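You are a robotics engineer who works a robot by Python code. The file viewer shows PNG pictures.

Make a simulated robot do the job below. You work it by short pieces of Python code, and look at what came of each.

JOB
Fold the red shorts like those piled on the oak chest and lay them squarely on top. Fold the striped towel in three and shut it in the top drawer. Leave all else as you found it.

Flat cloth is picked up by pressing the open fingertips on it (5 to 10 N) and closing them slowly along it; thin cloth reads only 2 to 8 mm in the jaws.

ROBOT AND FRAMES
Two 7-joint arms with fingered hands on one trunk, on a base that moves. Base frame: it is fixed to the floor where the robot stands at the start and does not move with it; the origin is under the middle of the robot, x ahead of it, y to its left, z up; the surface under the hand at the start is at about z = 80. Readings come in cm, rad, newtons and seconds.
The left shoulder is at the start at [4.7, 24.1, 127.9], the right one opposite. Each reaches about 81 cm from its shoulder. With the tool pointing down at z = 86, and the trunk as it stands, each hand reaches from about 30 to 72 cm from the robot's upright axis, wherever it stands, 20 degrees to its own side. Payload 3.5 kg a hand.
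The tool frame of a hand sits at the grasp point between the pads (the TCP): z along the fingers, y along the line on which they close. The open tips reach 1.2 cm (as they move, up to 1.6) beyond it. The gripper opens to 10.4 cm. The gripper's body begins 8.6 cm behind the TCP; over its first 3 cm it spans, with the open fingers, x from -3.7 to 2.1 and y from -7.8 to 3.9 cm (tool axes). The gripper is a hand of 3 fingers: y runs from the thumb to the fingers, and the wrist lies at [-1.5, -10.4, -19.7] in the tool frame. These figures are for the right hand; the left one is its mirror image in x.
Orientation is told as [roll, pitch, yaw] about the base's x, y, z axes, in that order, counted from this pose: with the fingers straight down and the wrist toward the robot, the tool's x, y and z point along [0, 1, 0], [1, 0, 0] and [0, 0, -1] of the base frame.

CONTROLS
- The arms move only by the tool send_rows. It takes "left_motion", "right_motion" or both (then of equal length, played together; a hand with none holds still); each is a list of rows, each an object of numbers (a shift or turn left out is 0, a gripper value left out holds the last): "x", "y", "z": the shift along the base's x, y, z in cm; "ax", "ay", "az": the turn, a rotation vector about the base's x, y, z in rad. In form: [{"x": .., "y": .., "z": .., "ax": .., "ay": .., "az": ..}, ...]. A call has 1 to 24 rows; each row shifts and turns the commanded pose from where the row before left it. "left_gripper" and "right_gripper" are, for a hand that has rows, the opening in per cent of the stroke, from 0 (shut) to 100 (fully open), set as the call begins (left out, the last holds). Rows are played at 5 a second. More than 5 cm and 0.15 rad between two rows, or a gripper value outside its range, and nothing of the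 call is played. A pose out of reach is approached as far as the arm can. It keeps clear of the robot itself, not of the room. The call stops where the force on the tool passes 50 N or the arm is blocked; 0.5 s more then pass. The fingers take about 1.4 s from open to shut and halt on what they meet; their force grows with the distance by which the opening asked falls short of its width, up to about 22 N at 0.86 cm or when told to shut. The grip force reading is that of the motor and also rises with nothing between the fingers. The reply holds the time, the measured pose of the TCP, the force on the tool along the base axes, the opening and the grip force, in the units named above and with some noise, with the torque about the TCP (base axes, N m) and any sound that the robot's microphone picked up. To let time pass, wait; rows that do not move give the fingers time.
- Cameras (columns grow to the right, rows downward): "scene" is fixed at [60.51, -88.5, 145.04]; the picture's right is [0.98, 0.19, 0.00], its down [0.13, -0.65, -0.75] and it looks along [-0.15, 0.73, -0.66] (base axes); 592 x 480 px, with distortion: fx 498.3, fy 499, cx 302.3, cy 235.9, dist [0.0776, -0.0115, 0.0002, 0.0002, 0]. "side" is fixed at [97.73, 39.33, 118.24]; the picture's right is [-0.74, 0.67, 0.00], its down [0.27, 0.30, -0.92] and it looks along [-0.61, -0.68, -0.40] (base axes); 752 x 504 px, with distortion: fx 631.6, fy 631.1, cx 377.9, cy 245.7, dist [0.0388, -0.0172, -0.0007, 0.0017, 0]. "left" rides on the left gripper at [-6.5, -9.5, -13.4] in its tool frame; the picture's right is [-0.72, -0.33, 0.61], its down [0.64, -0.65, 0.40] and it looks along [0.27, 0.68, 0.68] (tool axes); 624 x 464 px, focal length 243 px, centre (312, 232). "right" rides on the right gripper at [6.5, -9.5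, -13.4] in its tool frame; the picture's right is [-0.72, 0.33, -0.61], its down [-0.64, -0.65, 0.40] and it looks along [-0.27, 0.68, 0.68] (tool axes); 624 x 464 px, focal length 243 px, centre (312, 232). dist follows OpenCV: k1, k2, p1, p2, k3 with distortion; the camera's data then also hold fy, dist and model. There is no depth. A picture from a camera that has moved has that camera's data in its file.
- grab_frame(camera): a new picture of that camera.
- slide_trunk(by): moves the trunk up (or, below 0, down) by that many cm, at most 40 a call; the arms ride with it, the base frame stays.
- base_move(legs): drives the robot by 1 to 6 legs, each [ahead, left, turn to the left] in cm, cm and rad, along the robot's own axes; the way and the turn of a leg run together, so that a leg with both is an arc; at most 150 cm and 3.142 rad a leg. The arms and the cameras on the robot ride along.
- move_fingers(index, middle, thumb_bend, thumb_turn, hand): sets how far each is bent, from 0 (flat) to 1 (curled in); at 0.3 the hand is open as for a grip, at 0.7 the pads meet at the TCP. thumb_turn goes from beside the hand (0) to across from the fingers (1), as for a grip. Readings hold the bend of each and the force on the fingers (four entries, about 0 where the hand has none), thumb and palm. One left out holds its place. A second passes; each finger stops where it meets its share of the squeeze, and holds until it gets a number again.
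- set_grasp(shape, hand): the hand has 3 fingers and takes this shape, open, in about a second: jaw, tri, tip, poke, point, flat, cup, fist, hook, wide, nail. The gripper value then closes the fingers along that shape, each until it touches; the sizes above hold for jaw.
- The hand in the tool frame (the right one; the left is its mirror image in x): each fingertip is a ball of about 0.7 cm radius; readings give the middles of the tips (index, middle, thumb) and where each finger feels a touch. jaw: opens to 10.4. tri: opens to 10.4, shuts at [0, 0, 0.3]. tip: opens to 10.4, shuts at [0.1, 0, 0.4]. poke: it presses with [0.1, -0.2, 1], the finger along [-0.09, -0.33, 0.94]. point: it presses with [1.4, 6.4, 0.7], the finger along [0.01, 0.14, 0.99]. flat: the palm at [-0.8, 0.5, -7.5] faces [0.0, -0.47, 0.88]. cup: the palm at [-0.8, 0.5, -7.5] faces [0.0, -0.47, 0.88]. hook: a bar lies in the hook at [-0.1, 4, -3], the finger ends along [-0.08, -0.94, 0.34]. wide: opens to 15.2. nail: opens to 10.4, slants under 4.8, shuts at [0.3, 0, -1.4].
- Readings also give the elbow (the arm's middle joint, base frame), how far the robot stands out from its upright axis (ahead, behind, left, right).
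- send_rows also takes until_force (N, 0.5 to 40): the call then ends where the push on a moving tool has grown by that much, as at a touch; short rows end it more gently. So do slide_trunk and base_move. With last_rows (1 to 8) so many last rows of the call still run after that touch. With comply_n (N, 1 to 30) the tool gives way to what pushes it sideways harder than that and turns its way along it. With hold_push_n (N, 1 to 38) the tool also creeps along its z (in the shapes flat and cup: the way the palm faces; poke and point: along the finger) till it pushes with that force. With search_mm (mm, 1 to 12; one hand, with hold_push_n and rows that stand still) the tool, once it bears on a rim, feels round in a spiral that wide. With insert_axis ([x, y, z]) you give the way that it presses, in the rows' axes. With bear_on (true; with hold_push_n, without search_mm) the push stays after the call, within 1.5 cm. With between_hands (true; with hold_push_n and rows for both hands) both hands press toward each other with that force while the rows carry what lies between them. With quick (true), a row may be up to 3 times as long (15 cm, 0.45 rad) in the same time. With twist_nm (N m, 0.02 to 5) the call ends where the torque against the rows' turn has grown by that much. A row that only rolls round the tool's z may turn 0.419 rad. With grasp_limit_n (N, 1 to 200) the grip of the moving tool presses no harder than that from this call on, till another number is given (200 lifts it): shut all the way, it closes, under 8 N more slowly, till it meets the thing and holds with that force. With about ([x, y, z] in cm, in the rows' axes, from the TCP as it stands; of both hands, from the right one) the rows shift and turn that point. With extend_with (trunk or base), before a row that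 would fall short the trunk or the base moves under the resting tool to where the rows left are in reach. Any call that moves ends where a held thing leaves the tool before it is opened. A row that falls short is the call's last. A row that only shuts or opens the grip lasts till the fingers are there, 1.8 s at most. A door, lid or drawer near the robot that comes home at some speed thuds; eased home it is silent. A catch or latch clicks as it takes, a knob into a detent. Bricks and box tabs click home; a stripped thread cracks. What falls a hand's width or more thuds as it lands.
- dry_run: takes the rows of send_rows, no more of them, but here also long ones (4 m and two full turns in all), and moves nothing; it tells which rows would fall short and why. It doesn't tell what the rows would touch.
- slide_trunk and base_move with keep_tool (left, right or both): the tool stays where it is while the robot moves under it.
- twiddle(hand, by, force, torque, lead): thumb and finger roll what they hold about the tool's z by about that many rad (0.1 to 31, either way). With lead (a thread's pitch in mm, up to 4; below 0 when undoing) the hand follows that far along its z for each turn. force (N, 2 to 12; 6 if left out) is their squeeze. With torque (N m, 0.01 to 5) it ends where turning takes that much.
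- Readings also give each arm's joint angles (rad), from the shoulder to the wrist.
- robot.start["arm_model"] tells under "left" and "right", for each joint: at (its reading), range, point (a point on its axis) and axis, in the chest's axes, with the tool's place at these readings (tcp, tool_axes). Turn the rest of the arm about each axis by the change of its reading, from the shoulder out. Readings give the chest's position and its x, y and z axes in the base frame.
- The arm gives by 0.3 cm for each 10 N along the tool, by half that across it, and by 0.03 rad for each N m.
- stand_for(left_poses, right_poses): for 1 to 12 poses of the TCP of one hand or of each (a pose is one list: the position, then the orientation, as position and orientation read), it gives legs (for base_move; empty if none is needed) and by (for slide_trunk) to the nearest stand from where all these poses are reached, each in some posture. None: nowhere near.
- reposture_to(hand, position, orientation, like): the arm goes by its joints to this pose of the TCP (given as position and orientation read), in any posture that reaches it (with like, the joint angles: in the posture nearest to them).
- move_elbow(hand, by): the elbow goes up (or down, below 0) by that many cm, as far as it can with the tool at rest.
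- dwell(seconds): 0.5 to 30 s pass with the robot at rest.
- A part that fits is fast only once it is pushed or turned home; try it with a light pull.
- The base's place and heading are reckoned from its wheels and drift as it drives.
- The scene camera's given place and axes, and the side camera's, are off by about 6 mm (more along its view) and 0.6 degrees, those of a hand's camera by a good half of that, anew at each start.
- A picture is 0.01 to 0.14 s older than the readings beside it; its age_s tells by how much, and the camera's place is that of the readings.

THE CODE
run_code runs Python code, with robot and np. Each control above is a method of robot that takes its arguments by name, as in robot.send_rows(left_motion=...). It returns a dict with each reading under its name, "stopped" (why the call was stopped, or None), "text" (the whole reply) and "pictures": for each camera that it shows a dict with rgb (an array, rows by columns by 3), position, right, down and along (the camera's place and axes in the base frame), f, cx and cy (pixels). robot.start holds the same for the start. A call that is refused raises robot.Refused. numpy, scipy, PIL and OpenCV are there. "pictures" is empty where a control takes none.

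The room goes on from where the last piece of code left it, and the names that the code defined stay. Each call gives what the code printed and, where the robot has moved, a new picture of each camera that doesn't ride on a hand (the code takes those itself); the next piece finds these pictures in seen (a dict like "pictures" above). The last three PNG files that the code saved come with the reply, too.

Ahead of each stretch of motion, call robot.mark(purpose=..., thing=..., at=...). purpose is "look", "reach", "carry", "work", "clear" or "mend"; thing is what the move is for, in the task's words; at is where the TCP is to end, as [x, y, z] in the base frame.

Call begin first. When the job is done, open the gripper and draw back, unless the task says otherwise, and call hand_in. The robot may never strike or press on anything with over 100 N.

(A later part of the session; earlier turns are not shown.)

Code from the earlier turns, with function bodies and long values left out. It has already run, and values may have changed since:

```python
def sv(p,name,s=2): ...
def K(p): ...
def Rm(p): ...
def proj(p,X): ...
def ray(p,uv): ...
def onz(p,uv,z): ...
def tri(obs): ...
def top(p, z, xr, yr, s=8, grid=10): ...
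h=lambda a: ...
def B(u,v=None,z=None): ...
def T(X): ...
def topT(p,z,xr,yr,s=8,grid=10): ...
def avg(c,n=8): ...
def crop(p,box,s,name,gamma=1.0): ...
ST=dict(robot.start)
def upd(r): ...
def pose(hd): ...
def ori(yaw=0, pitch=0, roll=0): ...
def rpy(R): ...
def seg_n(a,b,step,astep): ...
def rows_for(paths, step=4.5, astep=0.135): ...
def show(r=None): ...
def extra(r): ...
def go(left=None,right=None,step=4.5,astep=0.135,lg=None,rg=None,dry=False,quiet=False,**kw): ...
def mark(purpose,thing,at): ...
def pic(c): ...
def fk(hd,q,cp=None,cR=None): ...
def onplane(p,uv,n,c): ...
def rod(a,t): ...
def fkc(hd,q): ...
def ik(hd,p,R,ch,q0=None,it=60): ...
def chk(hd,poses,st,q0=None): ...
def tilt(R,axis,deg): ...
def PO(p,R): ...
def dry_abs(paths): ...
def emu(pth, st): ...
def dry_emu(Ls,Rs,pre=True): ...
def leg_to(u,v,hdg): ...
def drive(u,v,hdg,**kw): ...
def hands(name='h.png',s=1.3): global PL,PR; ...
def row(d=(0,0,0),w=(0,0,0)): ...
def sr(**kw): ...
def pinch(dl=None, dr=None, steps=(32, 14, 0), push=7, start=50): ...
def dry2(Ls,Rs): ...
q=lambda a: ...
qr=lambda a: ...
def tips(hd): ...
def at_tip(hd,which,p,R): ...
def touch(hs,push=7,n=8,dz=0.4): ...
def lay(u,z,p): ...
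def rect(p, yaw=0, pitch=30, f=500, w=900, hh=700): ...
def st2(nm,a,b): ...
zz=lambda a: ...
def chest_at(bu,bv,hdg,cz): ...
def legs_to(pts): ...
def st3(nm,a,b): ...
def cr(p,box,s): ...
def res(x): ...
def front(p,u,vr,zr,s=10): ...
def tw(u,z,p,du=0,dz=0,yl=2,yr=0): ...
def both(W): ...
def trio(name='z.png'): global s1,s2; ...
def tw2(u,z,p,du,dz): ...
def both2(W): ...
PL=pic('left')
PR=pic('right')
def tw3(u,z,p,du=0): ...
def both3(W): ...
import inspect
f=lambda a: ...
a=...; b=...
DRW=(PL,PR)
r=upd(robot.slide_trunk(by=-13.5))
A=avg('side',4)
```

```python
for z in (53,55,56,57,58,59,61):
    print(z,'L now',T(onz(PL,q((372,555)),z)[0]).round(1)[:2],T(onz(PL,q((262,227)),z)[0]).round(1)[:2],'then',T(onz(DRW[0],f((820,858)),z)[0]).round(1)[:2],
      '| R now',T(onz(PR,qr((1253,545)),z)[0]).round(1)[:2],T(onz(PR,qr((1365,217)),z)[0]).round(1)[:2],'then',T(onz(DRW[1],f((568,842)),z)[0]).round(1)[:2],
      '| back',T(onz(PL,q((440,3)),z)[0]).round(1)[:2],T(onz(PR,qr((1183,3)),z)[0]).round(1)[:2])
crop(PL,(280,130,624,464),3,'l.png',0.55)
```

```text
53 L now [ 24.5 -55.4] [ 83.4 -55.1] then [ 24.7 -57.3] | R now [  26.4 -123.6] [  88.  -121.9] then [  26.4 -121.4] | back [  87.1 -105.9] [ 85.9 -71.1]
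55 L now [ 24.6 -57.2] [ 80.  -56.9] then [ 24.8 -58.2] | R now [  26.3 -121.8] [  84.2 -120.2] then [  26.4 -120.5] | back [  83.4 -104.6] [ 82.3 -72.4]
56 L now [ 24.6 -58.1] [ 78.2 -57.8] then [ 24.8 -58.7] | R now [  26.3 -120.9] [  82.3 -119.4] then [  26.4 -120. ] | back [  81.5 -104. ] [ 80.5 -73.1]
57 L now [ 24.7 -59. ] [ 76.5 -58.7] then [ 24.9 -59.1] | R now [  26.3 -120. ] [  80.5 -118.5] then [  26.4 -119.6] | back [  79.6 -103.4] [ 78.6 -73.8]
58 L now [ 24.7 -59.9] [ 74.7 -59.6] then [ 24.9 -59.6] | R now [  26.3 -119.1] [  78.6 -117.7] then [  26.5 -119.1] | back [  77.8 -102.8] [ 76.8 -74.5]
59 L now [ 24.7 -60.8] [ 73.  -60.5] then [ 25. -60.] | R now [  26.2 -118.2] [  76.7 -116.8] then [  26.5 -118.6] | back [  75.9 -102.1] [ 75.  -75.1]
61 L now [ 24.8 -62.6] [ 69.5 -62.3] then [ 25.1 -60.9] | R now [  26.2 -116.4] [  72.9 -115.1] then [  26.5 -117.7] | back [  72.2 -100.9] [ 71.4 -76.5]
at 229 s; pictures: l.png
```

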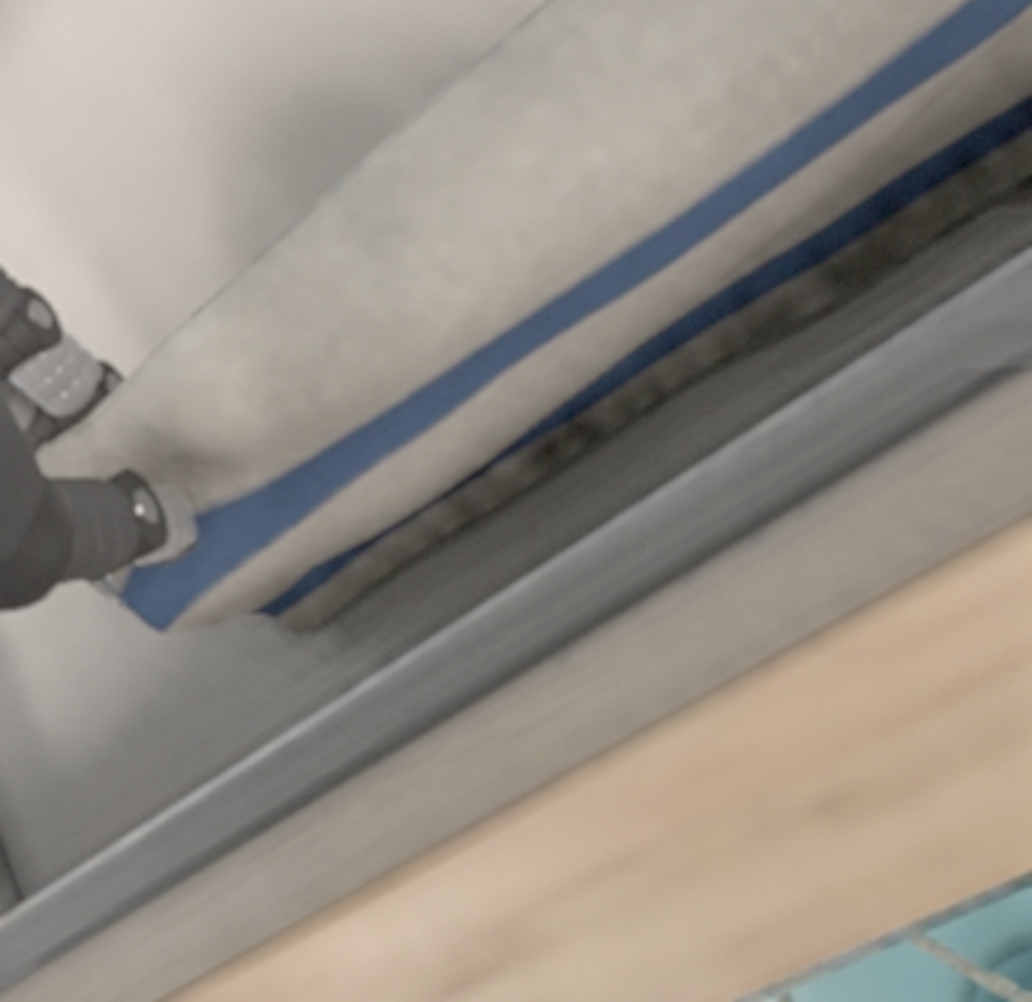

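```python
def both(u,z,p,vl=-78.45,vr=-99.9): return ((u-0.2,vl,z),ori(1,p)),((u+0.2,vr,z),ori(1,p))
W=[both(35.5,68.5,-17),both(40,64.5,-22),both(43,61.8,-26)]
W2=[both(44.5,60.0,-27)]
d=go(left=[w[0] for w in W+W2],right=[w[1] for w in W+W2],step=1.6,dry=True)
if 'every row' in d['text']:
    mark('carry','striped towel',(44.5,-89.2,60))
    r=go(left=[w[0] for w in W],right=[w[1] for w in W],step=1.6)
    if not r['stopped']: r=go(left=[w[0] for w in W2],right=[w[1] for w in W2],step=0.6,until_force=5)
print(T(ST['left_elbow']).round(1),T(ST['right_elbow']).round(1))
hands('h.png')
A=avg('side',4);crop(A,(200,40,500,300),4,'z.png',0.8)
```

```text
12 rows; every row is in reach
left fingertips at the last pose, as now bent (base frame): [[10.8, -89.8, 59.7], [11.5, -88.0, 59.6], [9.1, -88.8, 60.6]]
right fingertips at the last pose, as now bent (base frame): [[3.5, -108.6, 59.7], [2.8, -110.5, 59.5], [1.4, -108.7, 60.6]]
  > left joints allow a turn about the tool's z of: [1.047, -0.873]
  > right joints allow a turn about the tool's z of: [0.873, -1.047]
left [ 42.9 -78.4  61.7] rpy [ 0. 26.  1.] F [ 0.7 -0.3 -0.5] w 0.0 g 22.1 ff [0.1, 0.0, 0.0, 0.0, 0.1, 0.1]
right [ 43.3 -99.9  62. ] rpy [ 0. 26.  1.] F [-0.3  1.1 -0.3] w 0.0 g 21.8 ff [0.1, 0.0, 0.0, 0.0, 0.0, 0.1]
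 base [ -7.6 -89.6] 0.011 chest [ -0.9 -88.9 114.2] t 231.2
  > left joints allow a turn about the tool's z of: [0.698, -0.698]
  > right joints allow a turn about the tool's z of: [0.698, -0.698]
left [ 44.4 -78.4  60. ] rpy [-0. 27.  1.] F [-0.8  0.2  0.8] w 0.0 g 21.7 ff [0.0, 0.0, 0.0, 0.0, 0.0, 0.0]
right [ 44.8 -99.8  59.8] rpy [-0. 27.  1.] F [-0.   0.6  0. ] w 0.0 g 22.2 ff [0.0, 0.0, 0.0, 0.0, 0.0, 0.1]
 base [ -7.6 -89.6] 0.011 chest [ -0.9 -88.9 114.2] t 232.8
[ 20.8 -63.5  91.2] [  22.1 -115.3   91.8]
at 233 s; pictures: scene, side, h.png, z.png
```

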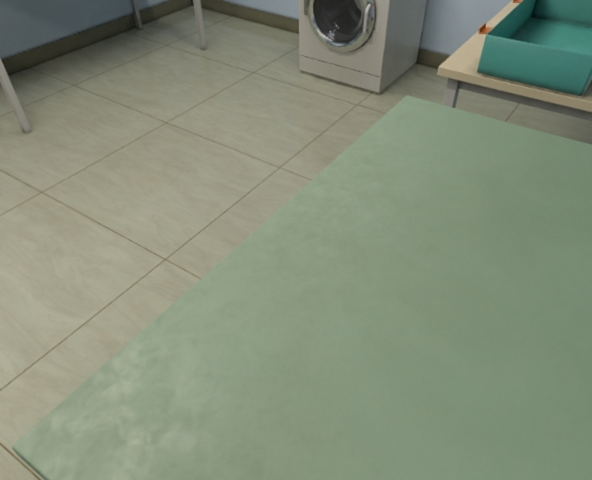

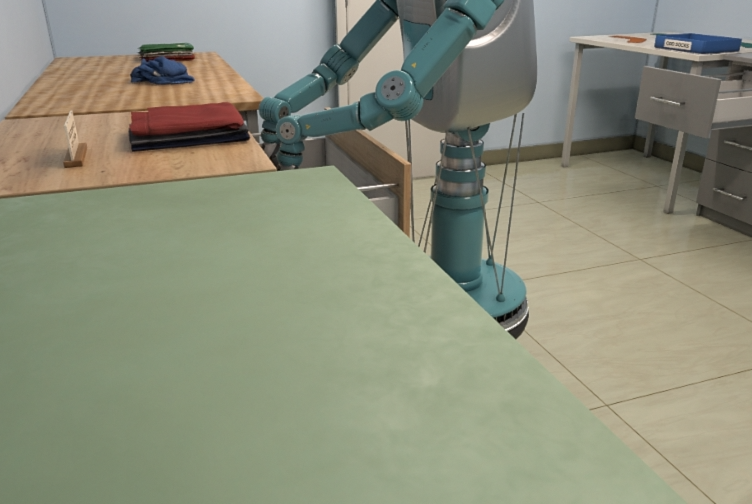

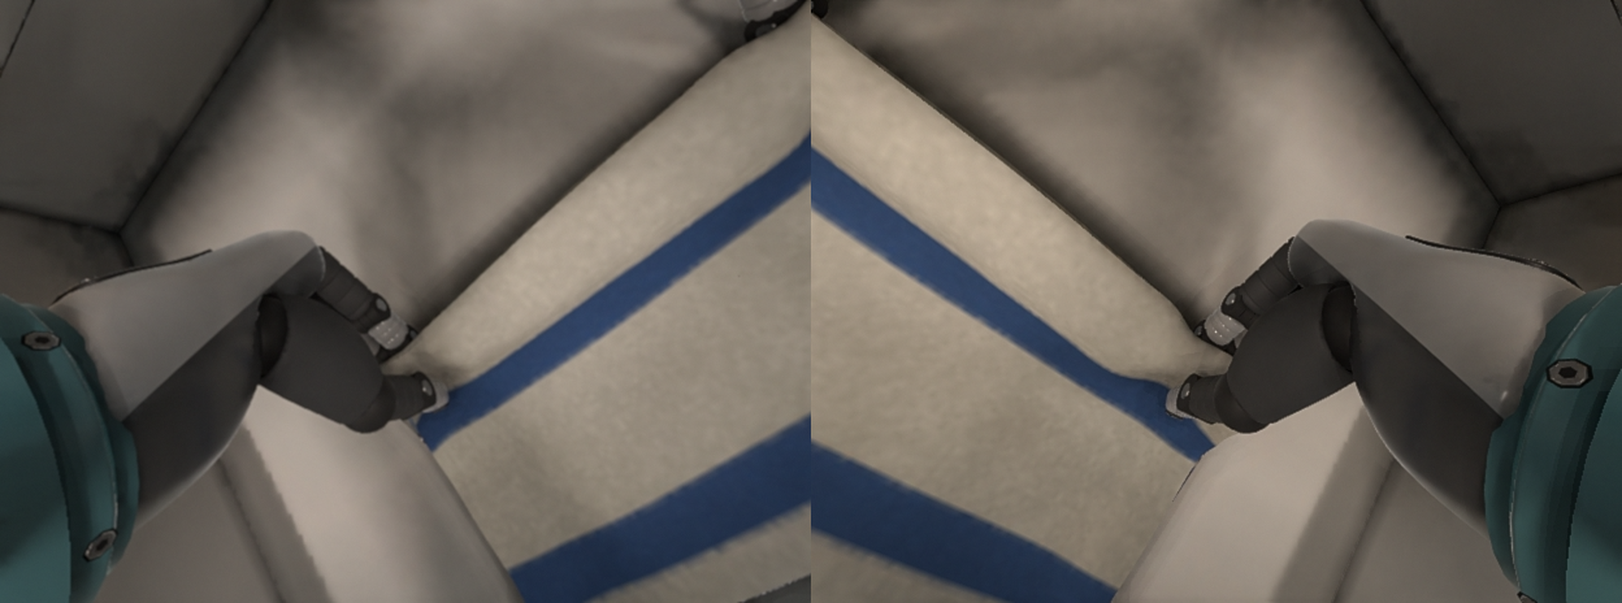

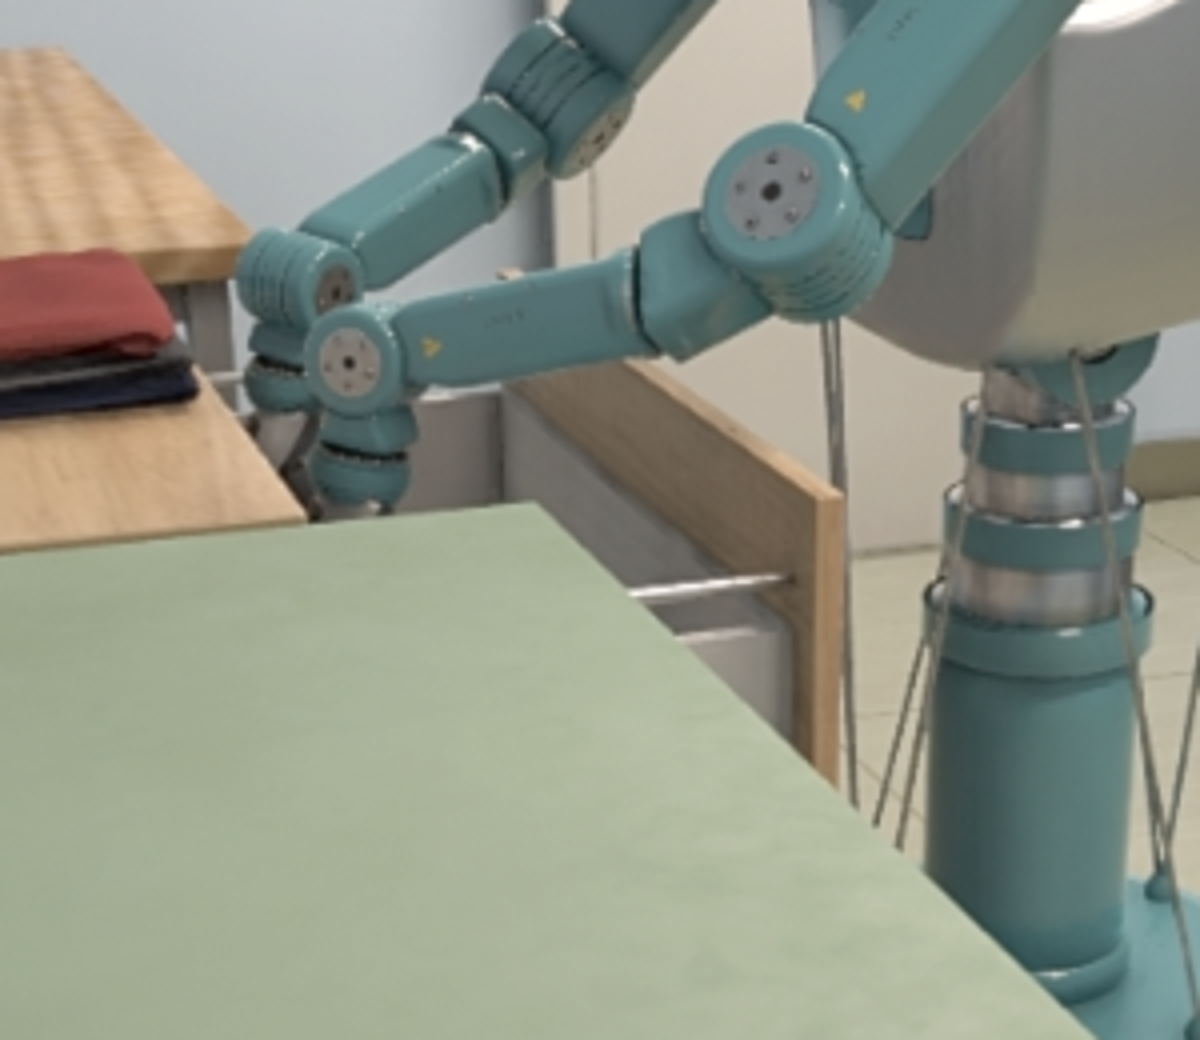

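```python
mark('clear','striped towel',(44.3,-89.2,62.5))
W=[both(44.5,60.2,-26),both(44.6,60.6,-22),both(44.6,61.3,-17),both(44.5,62.5,-12)]
r=go(left=[w[0] for w in W],right=[w[1] for w in W],step=0.4,astep=0.045,lg=80,rg=80)
hands('h.png')
```

```text
> left joints allow a turn about the tool's z of: [1.396, -1.222]
  > right joints allow a turn about the tool's z of: [1.222, -1.396]
left [ 44.2 -78.4  62.4] rpy [-0. 12.  1.] F [-0.1  0.6 -0.1] w 8.22 g 0.0 ff [0.0, 0.1, 0.0, 0.1, 0.0, 0.1]
right [  44.6 -100.    62.5] rpy [-0. 12.  1.] F [-0.   0.3  0.3] w 8.06 g 0.1 ff [0.0, 0.1, 0.0, 0.1, 0.0, 0.0]
 base [ -7.6 -89.6] 0.011 chest [ -0.9 -88.9 114.2] t 235.1
at 235 s; pictures: scene, side, h.png
```

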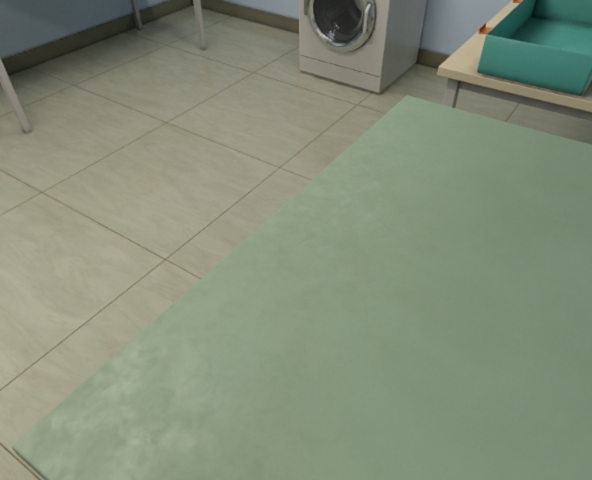

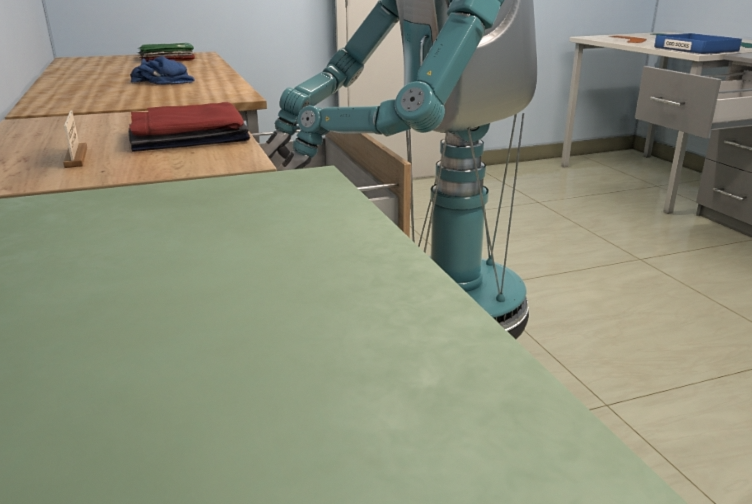

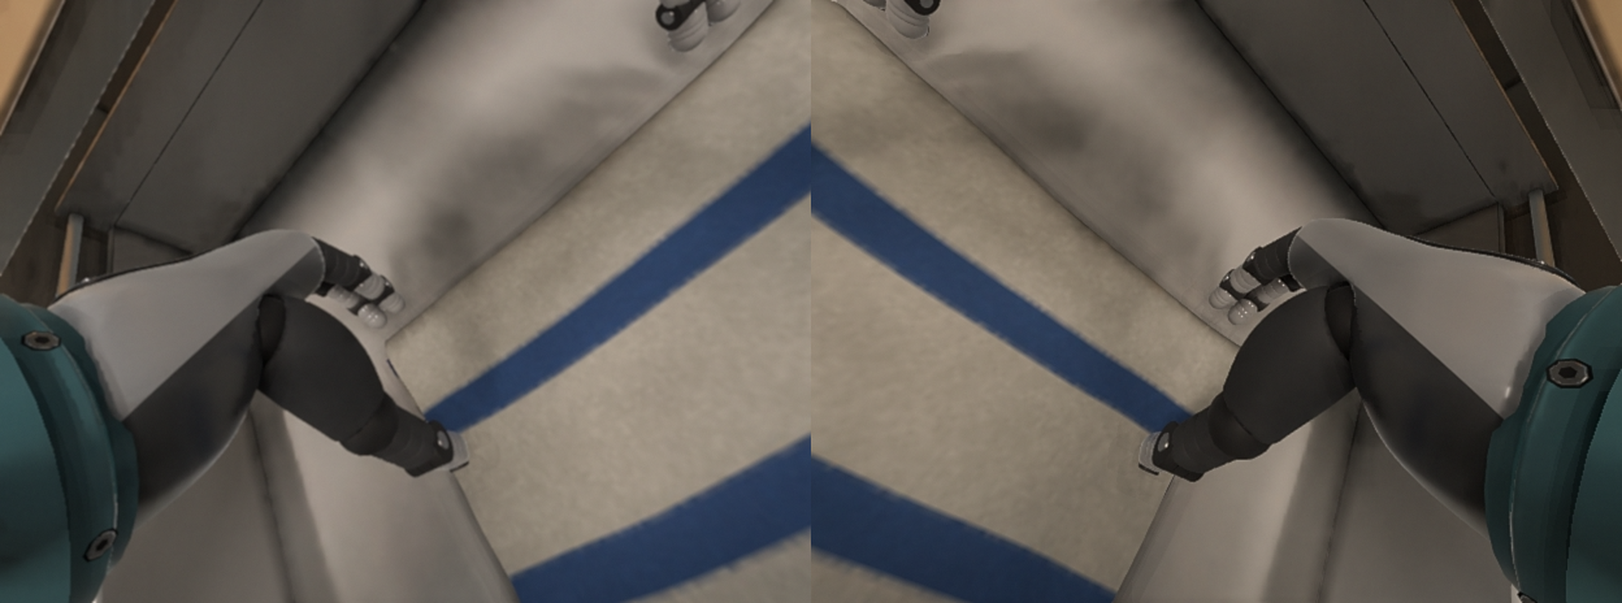

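```python
HA=(PL,PR)
mark('clear','striped towel',(39,-89.2,75))
W=[both(43.5,66,-11),both(39,75,-8)]
r=go(left=[w[0] for w in W],right=[w[1] for w in W],step=3)
hands('h.png');HB=(PL,PR)
a=topT(PL,59.5,(22,56),(-112,-66),16,5);b=topT(PR,59.5,(22,56),(-112,-66),16,5)
im=np.hstack([a,b]);im=(255*(im/255.)**0.75).astype(np.uint8);sv(im,'t.png',1.1)
```

```text
> left joints allow a turn about the tool's z of: [3.84, -0.873]
  > right joints allow a turn about the tool's z of: [0.698, -3.84]
left [ 38.9 -78.5  75.1] rpy [0. 8. 1.] F [0.3 0.4 0. ] w 8.22 g 0.0 ff [0.0, 0.1, 0.0, 0.1, 0.0, 0.0]
right [ 39.2 -99.8  75.1] rpy [0. 8. 1.] F [-0.2 -0.8  0.2] w 8.06 g 0.1 ff [0.0, 0.0, 0.0, 0.0, 0.0, 0.1]
 base [ -7.6 -89.6] 0.011 chest [ -0.8 -88.7 114.2] t 236.8
at 237 s; pictures: scene, side, h.png, t.png
```

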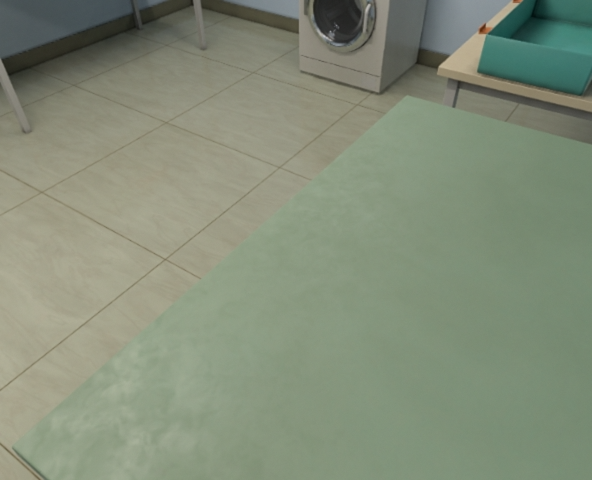

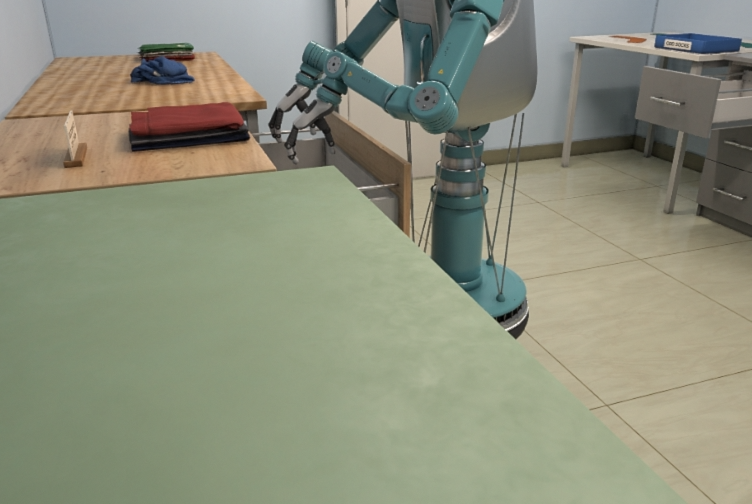

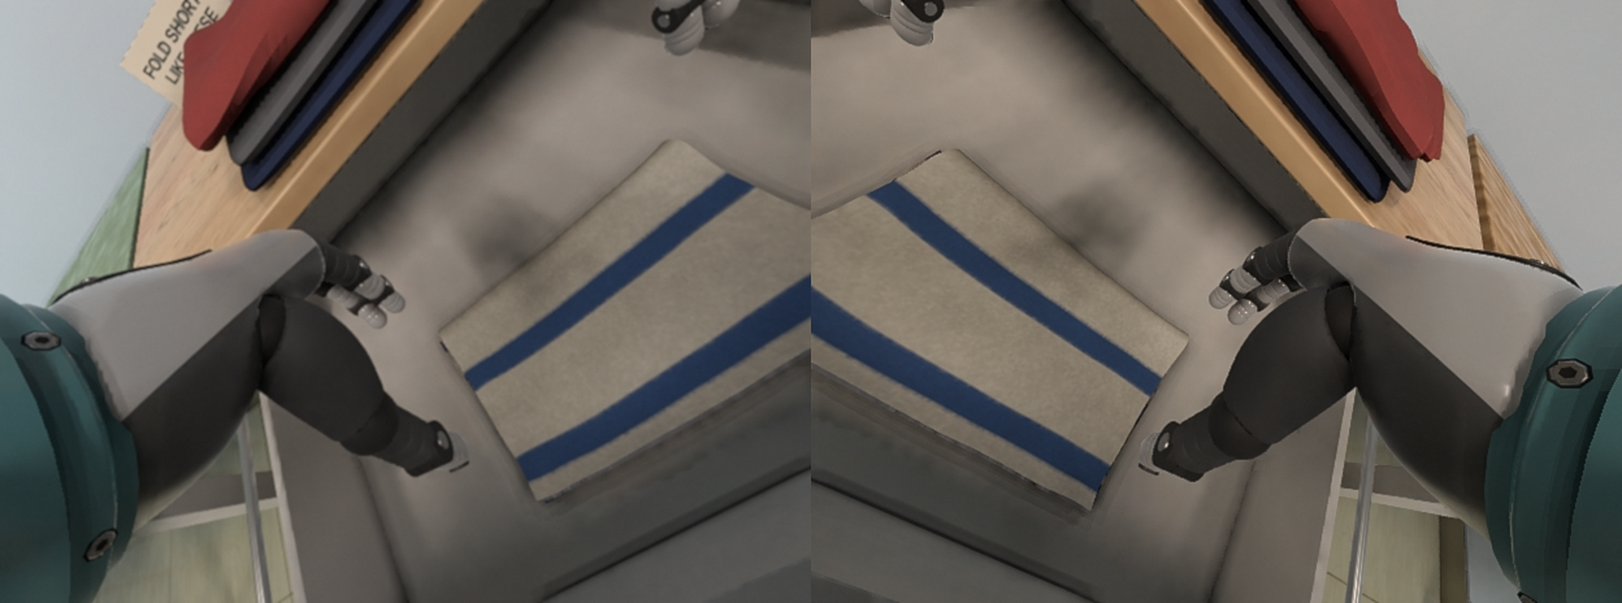

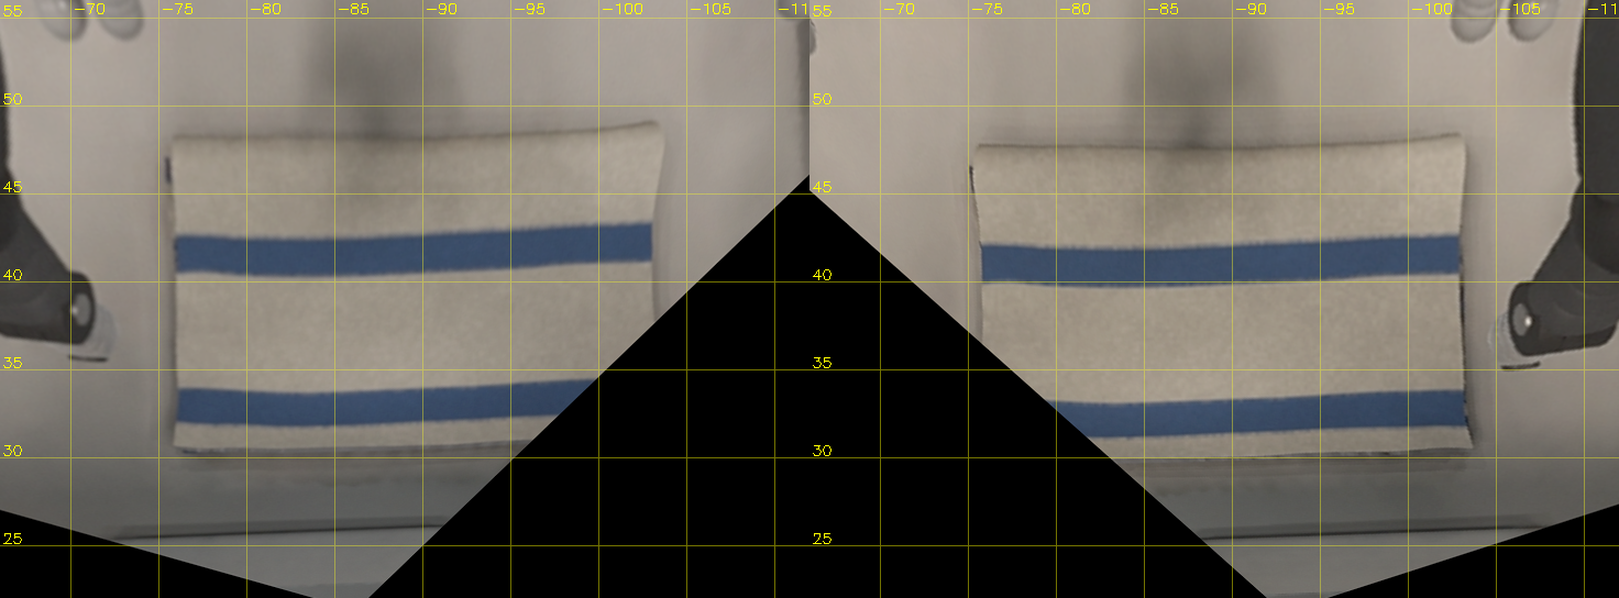

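```python
AL=avg('left',6);AR=avg('right',6)
crop(AL,(320,90,624,400),3.6,'l.png',0.7);crop(AR,(0,90,304,400),3.6,'r.png',0.7)
P=[('far-left corner',(443,328),(944,150)),('stripe1 far L',(466,374),(893,180)),('stripe1 near L',(476,391),(870,193)),('far-right corner',(676,140),(1188,337)),('stripe1 far R',(729,173),(1163,378)),('stripe1 near R',(754,185),(1153,398))]
for n,a,b in P:
    X,e=tri([(HB[0],q(a)),(HB[1],qr(b))]);print(n,T(X).round(1),np.round(e,2))
for n,a,b in [('s1 far L',(424,413),(466,374)),('s2 far L',(511,576),(518,458)),('corner L',(386,343),(441,329))]:
    X,e=tri([(HA[0],q(a)),(HB[0],q(b))]);print(n,T(X).round(1),np.round(e,2))
for n,a,b in [('s1 far R',(1193,414),(1163,378)),('s2 far R',(1115,595),(1110,467))]:
    X,e=tri([(HA[1],qr(a)),(HB[1],qr(b))]);print(n,T(X).round(1),np.round(e,2))
```

```text
far-left corner [ 44.7 -78.2  64.7] [0.48 0.48]
stripe1 far L [ 41.6 -76.7  61.2] [0.16 0.16]
stripe1 near L [ 40.  -76.5  60.6] [0.11 0.11]
far-right corner [  47.3 -102.4   61.3] [0.1 0.1]
stripe1 far R [  43.  -103.    59.5] [0.21 0.21]
stripe1 near R [  41.1 -103.4   58.8] [0.37 0.37]
s1 far L [ 42.5 -76.   59.2] [0.01 0.01]
s2 far L [ 33.8 -76.3  59.3] [0.01 0.01]
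corner L [ 47.1 -76.8  61.2] [0.11 0.11]
s1 far R [  43.7 -103.9   56.1] [0.3 0.3]
s2 far R [  33.8 -103.2   59.3] [0.04 0.04]
at 237 s; pictures: l.png, r.png
```

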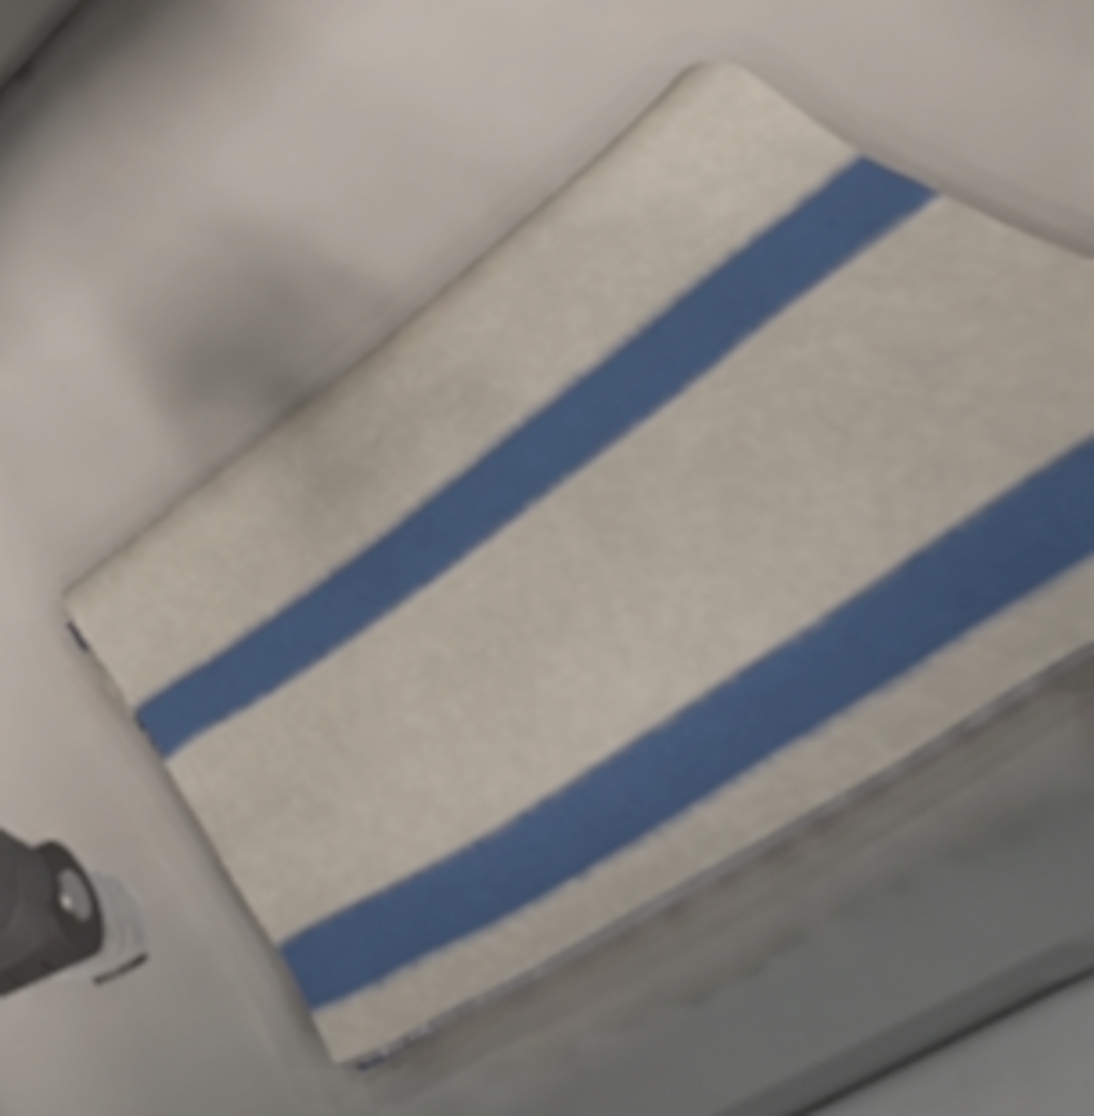

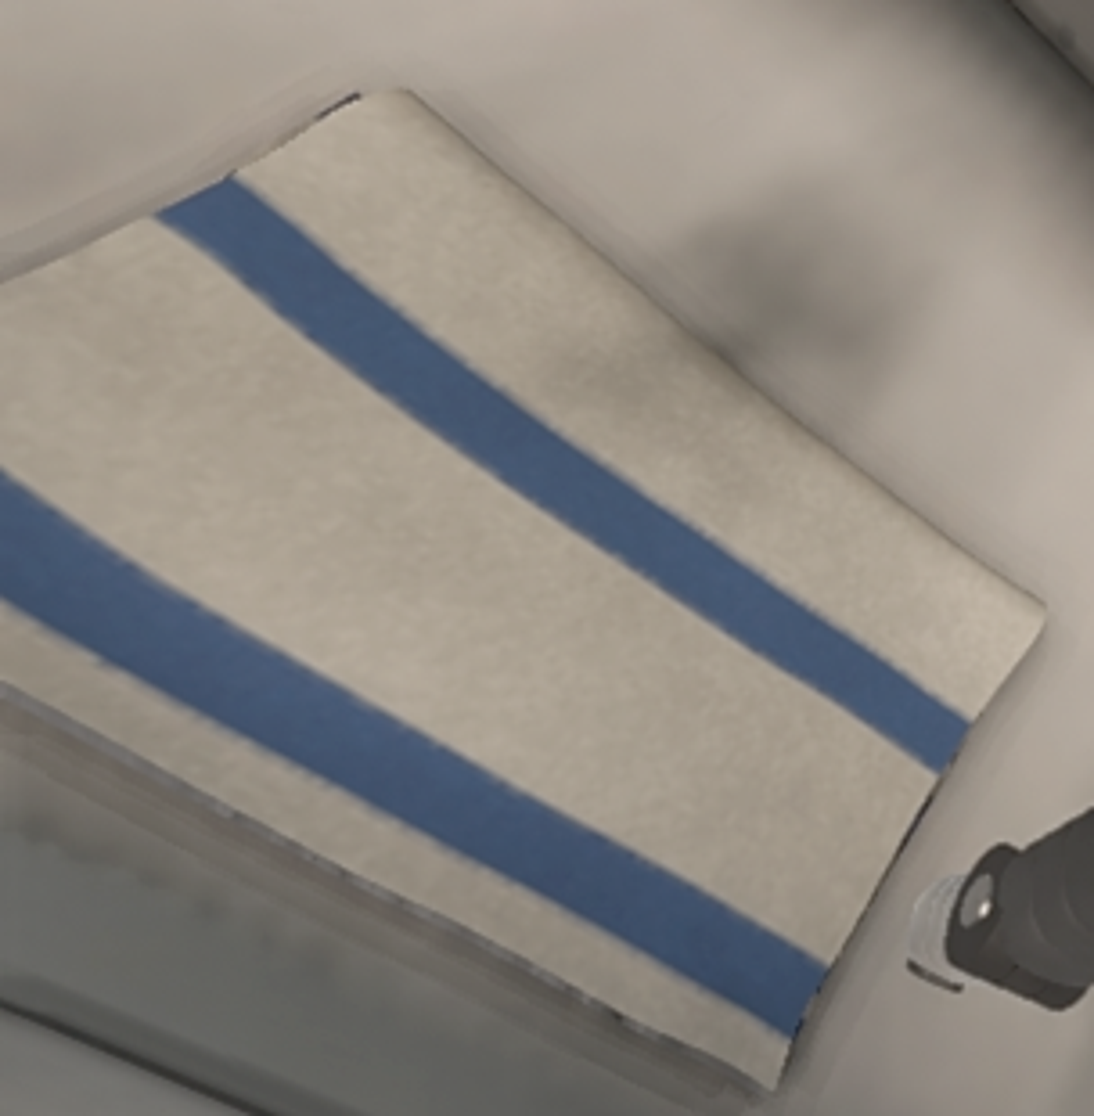

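```python
def strip(p,vr,z=59.3): 
    im=topT(p,z,(28,51),vr,44,1);return (255*np.clip(im/200.,0,1)**1.0).astype(np.uint8)
ALp=dict(PL,rgb=AL['rgb'] if isinstance(AL,dict) else AL);ARp=dict(PR,rgb=AR['rgb'] if isinstance(AR,dict) else AR)
im=np.hstack([strip(ALp,(-78,-73)),strip(ARp,(-78,-73)),strip(HA[0],(-78,-73)),strip(HA[1],(-78,-73)),strip(ALp,(-106,-101)),strip(ARp,(-106,-101)),strip(HA[1],(-106,-101))])
sv(im,'t.png',1)
print([T(p['position']).round(1) for p in (PL,PR,HA[0],HA[1])])
```

```text
[array([ 31.4, -85.3,  89.6]), array([ 31.5, -93.6,  89.6]), array([ 37.9, -85.1,  77.6]), array([ 37.9, -93.5,  77.5])]
at 237 s; pictures: t.png
```

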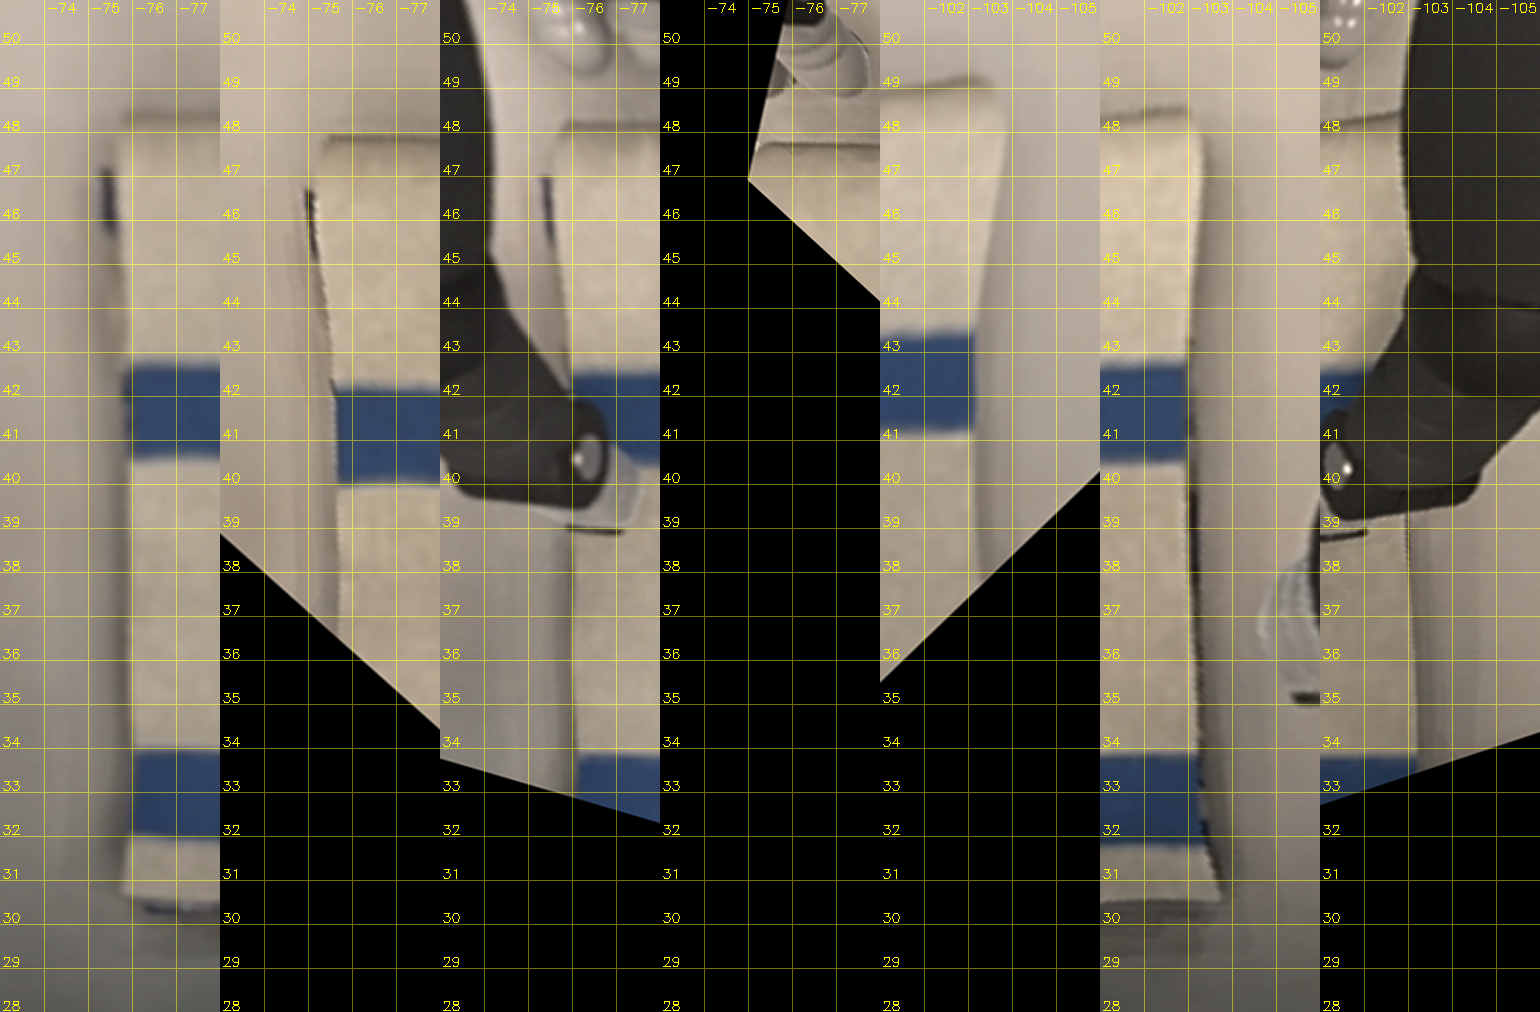

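```python
print(ST['right_joint angles'],ST['left_joint angles'])
for cz in (128,123):
  st=(-7.6,-89.6,0.6,cz)
  for v,z,p0,p1,yw in ((-113,71,15,35,1),(-112,72,20,30,15)):
    print('chest',cz,v,z,p0,p1,yw)
    P=[((39.2,-99.8,75+cz-114.2),ori(1,-8)),((25,-108,86),ori(yw,0)),((16,v,83),ori(yw,p0-8)),((15.5,v,z),ori(yw,p0)),((27,v,z),ori(yw,p0+(p1-p0)/3)),((39,v,z),ori(yw,p0+2*(p1-p0)/3)),((50,v,z),ori(yw,p1))]
    chk('right',P,st,np.array(ST['right_joint angles']))
    dry2([],[(P,st)])
```

```text
[0.752, 0.513, -0.998, 1.972, 0.323, -1.555, 1.044] [0.702, 0.424, -0.951, 1.953, 0.243, -1.607, 1.009]
chest 128 -113 71 15 35 1
  right [  39. -100.   89.] err 0.0 sw 40.7 q [ 0.76  0.47 -1.05  1.8   0.39 -1.48  1.03] elb [  16. -125.  107.] wr [  32. -101.  110.]
  right [  25 -108   86] err 0.0 sw 28.3 q [ 0.34  0.9  -1.13  2.33 -0.02 -1.37  1.3 ] elb [   4. -136.  108.] wr [  15. -110.  106.]
  right [  16 -113   83] err 0.0 sw 27.2 q [-0.04  1.12 -1.2   2.37 -0.58 -1.19  1.62] elb [  -3. -140.  112.] wr [   3. -115.  101.]
  right [  16. -113.   71.] err 0.0 sw 40.6 q [-0.14  0.85 -1.19  1.8  -1.03 -0.97  1.96] elb [  -6. -135.  106.] wr [   0. -115.   87.]
  right [  27 -113   71] err 0.0 sw 44.3 q [ 0.04  0.74 -1.08  1.62 -1.01 -0.82  1.94] elb [  -2. -132.  104.] wr [  10. -115.   85.]
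  right [  39 -113   71] err 0.0 sw 50.1 q [ 0.24  0.56 -0.99  1.27 -1.14 -0.62  2.05] elb [   3. -127.  102.] wr [  20. -115.   83.]
  right [  50 -113   71] err 0.0 sw 57.1 q [ 0.56  0.29 -1.11  0.61 -1.61 -0.56  2.65] elb [  12. -120.  102.] wr [  30. -115.   81.]
7 7 every row is in reach
chest 128 -112 72 20 30 15
  right [  39. -100.   89.] err 0.0 sw 40.7 q [ 0.76  0.47 -1.05  1.8   0.39 -1.48  1.03] elb [  16. -125.  107.] wr [  32. -101.  110.]
  right [  25 -108   86] err 0.0 sw 28.6 q [ 0.36  0.99 -1.12  2.32  0.08 -1.14  1.1 ] elb [   4. -137.  110.] wr [  15. -112.  106.]
  right [  16 -112   83] err 0.0 sw 28.4 q [-0.12  1.18 -1.14  2.32 -0.75 -0.92  1.59] elb [  -4. -141.  114.] wr [   3. -117.  100.]
  right [  16. -112.   72.] err 0.0 sw 41.2 q [-0.2   0.9  -1.11  1.77 -1.32 -0.77  2.04] elb [  -7. -136.  107.] wr [  -0. -118.   87.]
  right [  27 -112   72] err 0.0 sw 44.1 q [ 0.    0.8  -1.01  1.62 -1.21 -0.56  2.  ] elb [  -3. -134.  105.] wr [  11. -118.   86.]
  right [  39 -112   72] err 0.0 sw 49.6 q [ 0.22  0.62 -0.9   1.3  -1.3  -0.32  2.08] elb [   3. -129.  102.] wr [  22. -118.   85.]
  right [  50 -112   72] err 0.0 sw 56.3 q [ 0.65  0.43 -1.29  0.72 -1.77 -0.38  2.88] elb [  14. -123.  104.] wr [  32. -118.   84.]
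7 7 every row is in reach
chest 123 -113 71 15 35 1
  right [  39. -100.   84.] err 0.0 sw 39.5 q [ 0.77  0.48 -1.05  1.85  0.37 -1.51  1.04] elb [  17. -125.  102.] wr [  32. -101.  105.]
  right [  25 -108   86] err 0.0 sw 23.7 q [ 0.43  0.94 -1.09  2.51  0.06 -1.52  1.29] elb [   6. -136.  104.] wr [  15. -110.  106.]
  right [  16 -113   83] err 1.8 sw 23.5 q [-0.    1.2  -1.23  2.51 -0.6  -1.26  1.62] elb [  -2. -141.  109.] wr [   3. -115.  100.]
  right [  16. -113.   71.] err 0.0 sw 35.5 q [-0.11  0.97 -1.23  2.03 -0.98 -1.09  1.88] elb [  -5. -137.  104.] wr [   0. -115.   87.]
  right [  27 -113   71] err 0.0 sw 39.0 q [ 0.06  0.87 -1.11  1.87 -0.9  -0.93  1.83] elb [  -1. -135.  101.] wr [  10. -115.   85.]
  right [  39 -113   71] err 0.0 sw 45.1 q [ 0.25  0.7  -1.01  1.57 -0.91 -0.73  1.83] elb [   4. -131.   99.] wr [  20. -115.   83.]
  right [  50 -113   71] err 0.0 sw 52.2 q [ 0.45  0.47 -0.92  1.12 -1.22 -0.52  2.08] elb [  10. -125.   97.] wr [  30. -115.   81.]
7 7 right hand would fall short: row 2, 3, 4 (row 2: joint 4 at its end (1 is at the shoulder); short by 2.2 cm and 0.017 rad; another posture of the arm reaches the last pose; with extend_with the robot looks for a place from which the rows are in reach)
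chest 123 -112 72 20 30 15
  right [  39. -100.   84.] err 0.0 sw 39.5 q [ 0.77  0.48 -1.05  1.85  0.37 -1.51  1.04] elb [  17. -125.  102.] wr [  32. -101.  105.]
  right [  25 -108   86] err 0.0 sw 23.9 q [ 0.44  1.05 -1.08  2.5   0.17 -1.28  1.1 ] elb [   6. -138.  107.] wr [  15. -112.  106.]
  right [  16 -112   83] err 0.3 sw 23.5 q [-0.09  1.3  -1.17  2.51 -0.74 -1.02  1.58] elb [  -2. -142.  112.] wr [   3. -117.  100.]
  right [  16. -112.   72.] err 0.0 sw 36.1 q [-0.18  1.03 -1.17  2.01 -1.22 -0.88  1.94] elb [  -5. -138.  105.] wr [  -0. -118.   87.]
  right [  27 -112   72] err 0.0 sw 38.9 q [ 0.03  0.95 -1.06  1.88 -1.03 -0.67  1.85] elb [  -1. -137.  103.] wr [  11. -118.   86.]
  right [  39 -112   72] err 0.0 sw 44.6 q [ 0.26  0.78 -0.97  1.6  -0.91 -0.45  1.76] elb [   4. -133.  100.] wr [  22. -118.   85.]
  right [  50 -112   72] err 0.0 sw 51.6 q [ 0.43  0.51 -0.76  1.17 -1.08 -0.14  1.79] elb [   9. -127.   98.] wr [  32. -118.   84.]
7 7 right hand would fall short: row 2, 3, 4 (row 2: joint 4 at its end (1 is at the shoulder); short by 2.1 cm and 0.035 rad; another posture of the arm reaches the last pose; with extend_with the robot looks for a place from which the rows are in reach)
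at 237 s; pictures: scene, side
```

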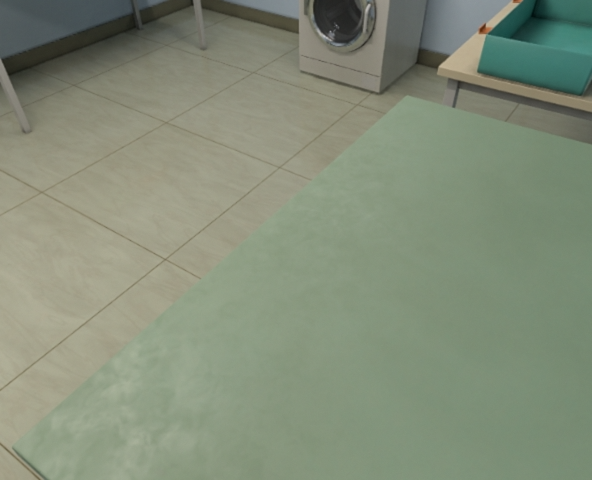

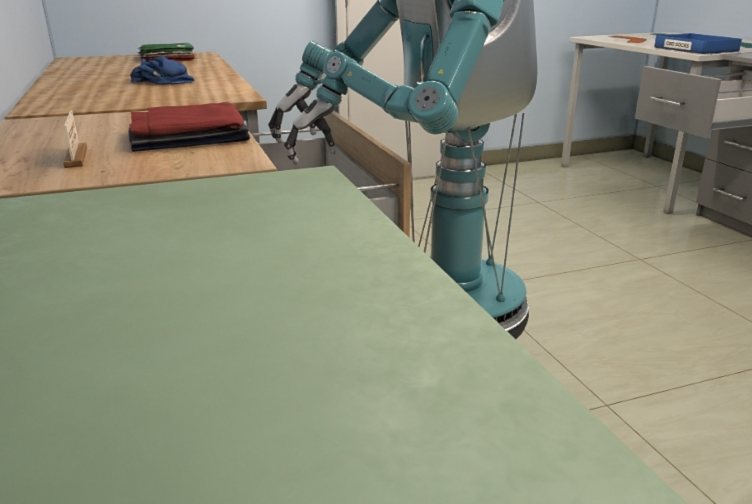

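```python
mark('clear','striped towel',(39,-89.2,88))
r=upd(robot.slide_trunk(by=13));extra(r);show(r)
HC=(pic('left'),pic('right'))
Pin=[((26,-108,85.5),ori(1,2)),((17.5,-112.5,83.5),ori(1,12)),((15.6,-113,79),ori(1,19)),((16.0,-113,70.5),ori(1,25))]
Ppush=[((30,-112.8,70.3),ori(1,29)),((45.5,-112.5,70),ori(1,34)),((51,-112.4,70),ori(1,34))]
d=go(right=Pin+Ppush,step=3.5,dry=True)
if 'every row' in d['text'] and not r['stopped']:
    mark('reach','top drawer',(16,-113,70.5))
    r=go(right=Pin,step=3.0)
    print(ST['right_joint angles'],ST['right_fingertips'],tips('right'))
hands('h.png')
```

```text
left [ 38.9 -78.4  88. ] rpy [0. 7. 1.] F [-0.2  0.4 -0.4] w 8.22 g 0.0 ff [0.0, 0.0, 0.0, 0.1, 0.0, 0.0]
right [ 39.3 -99.8  88. ] rpy [0. 8. 1.] F [ 0.5 -0.6  0.1] w 8.06 g 0.1 ff [0.0, 0.1, 0.0, 0.0, 0.0, 0.0]
 base [ -7.6 -89.6] 0.011 chest [ -4.7 -88.9 127.2] t 238.9
25 rows; every row is in reach
right fingertips at the last pose, as now bent (base frame): [[8.6, -124.3, 72.5], [7.9, -125.9, 72.5], [0.6, -121.9, 67.1]]
  > right joints allow a turn about the tool's z of: [1.571, -5.061]
left [ 38.7 -78.4  88.1] rpy [0. 8. 1.] F [ 0.8 -0.9 -0.7] w 8.22 g 0.0 ff [0.0, 0.1, 0.0, 0.1, 0.0, 0.1]
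right [  15.9 -112.9   70.7] rpy [  0. -26.   1.] F [ 0.2 -0.1 -0.1] w 8.06 g 0.1 ff [0.0, 0.0, 0.1, 0.1, 0.0, 0.0]
 base [ -7.6 -89.6] 0.011 chest [ -4.8 -88.9 127.1] t 242.4
[-0.546, 0.578, -0.599, 1.679, -1.637, -0.67, 2.138] [[0.61, 4.92, 0.42], [-1.03, 4.89, 0.45], [0.02, -5.06, 0.15]] [[  20.49988161 -112.20045539   72.48447847]
 [  20.51341135 -113.84038555   72.44151318]
 [  11.39078512 -112.93682779   68.4220264 ]]
at 242 s; pictures: scene, side, h.png
```

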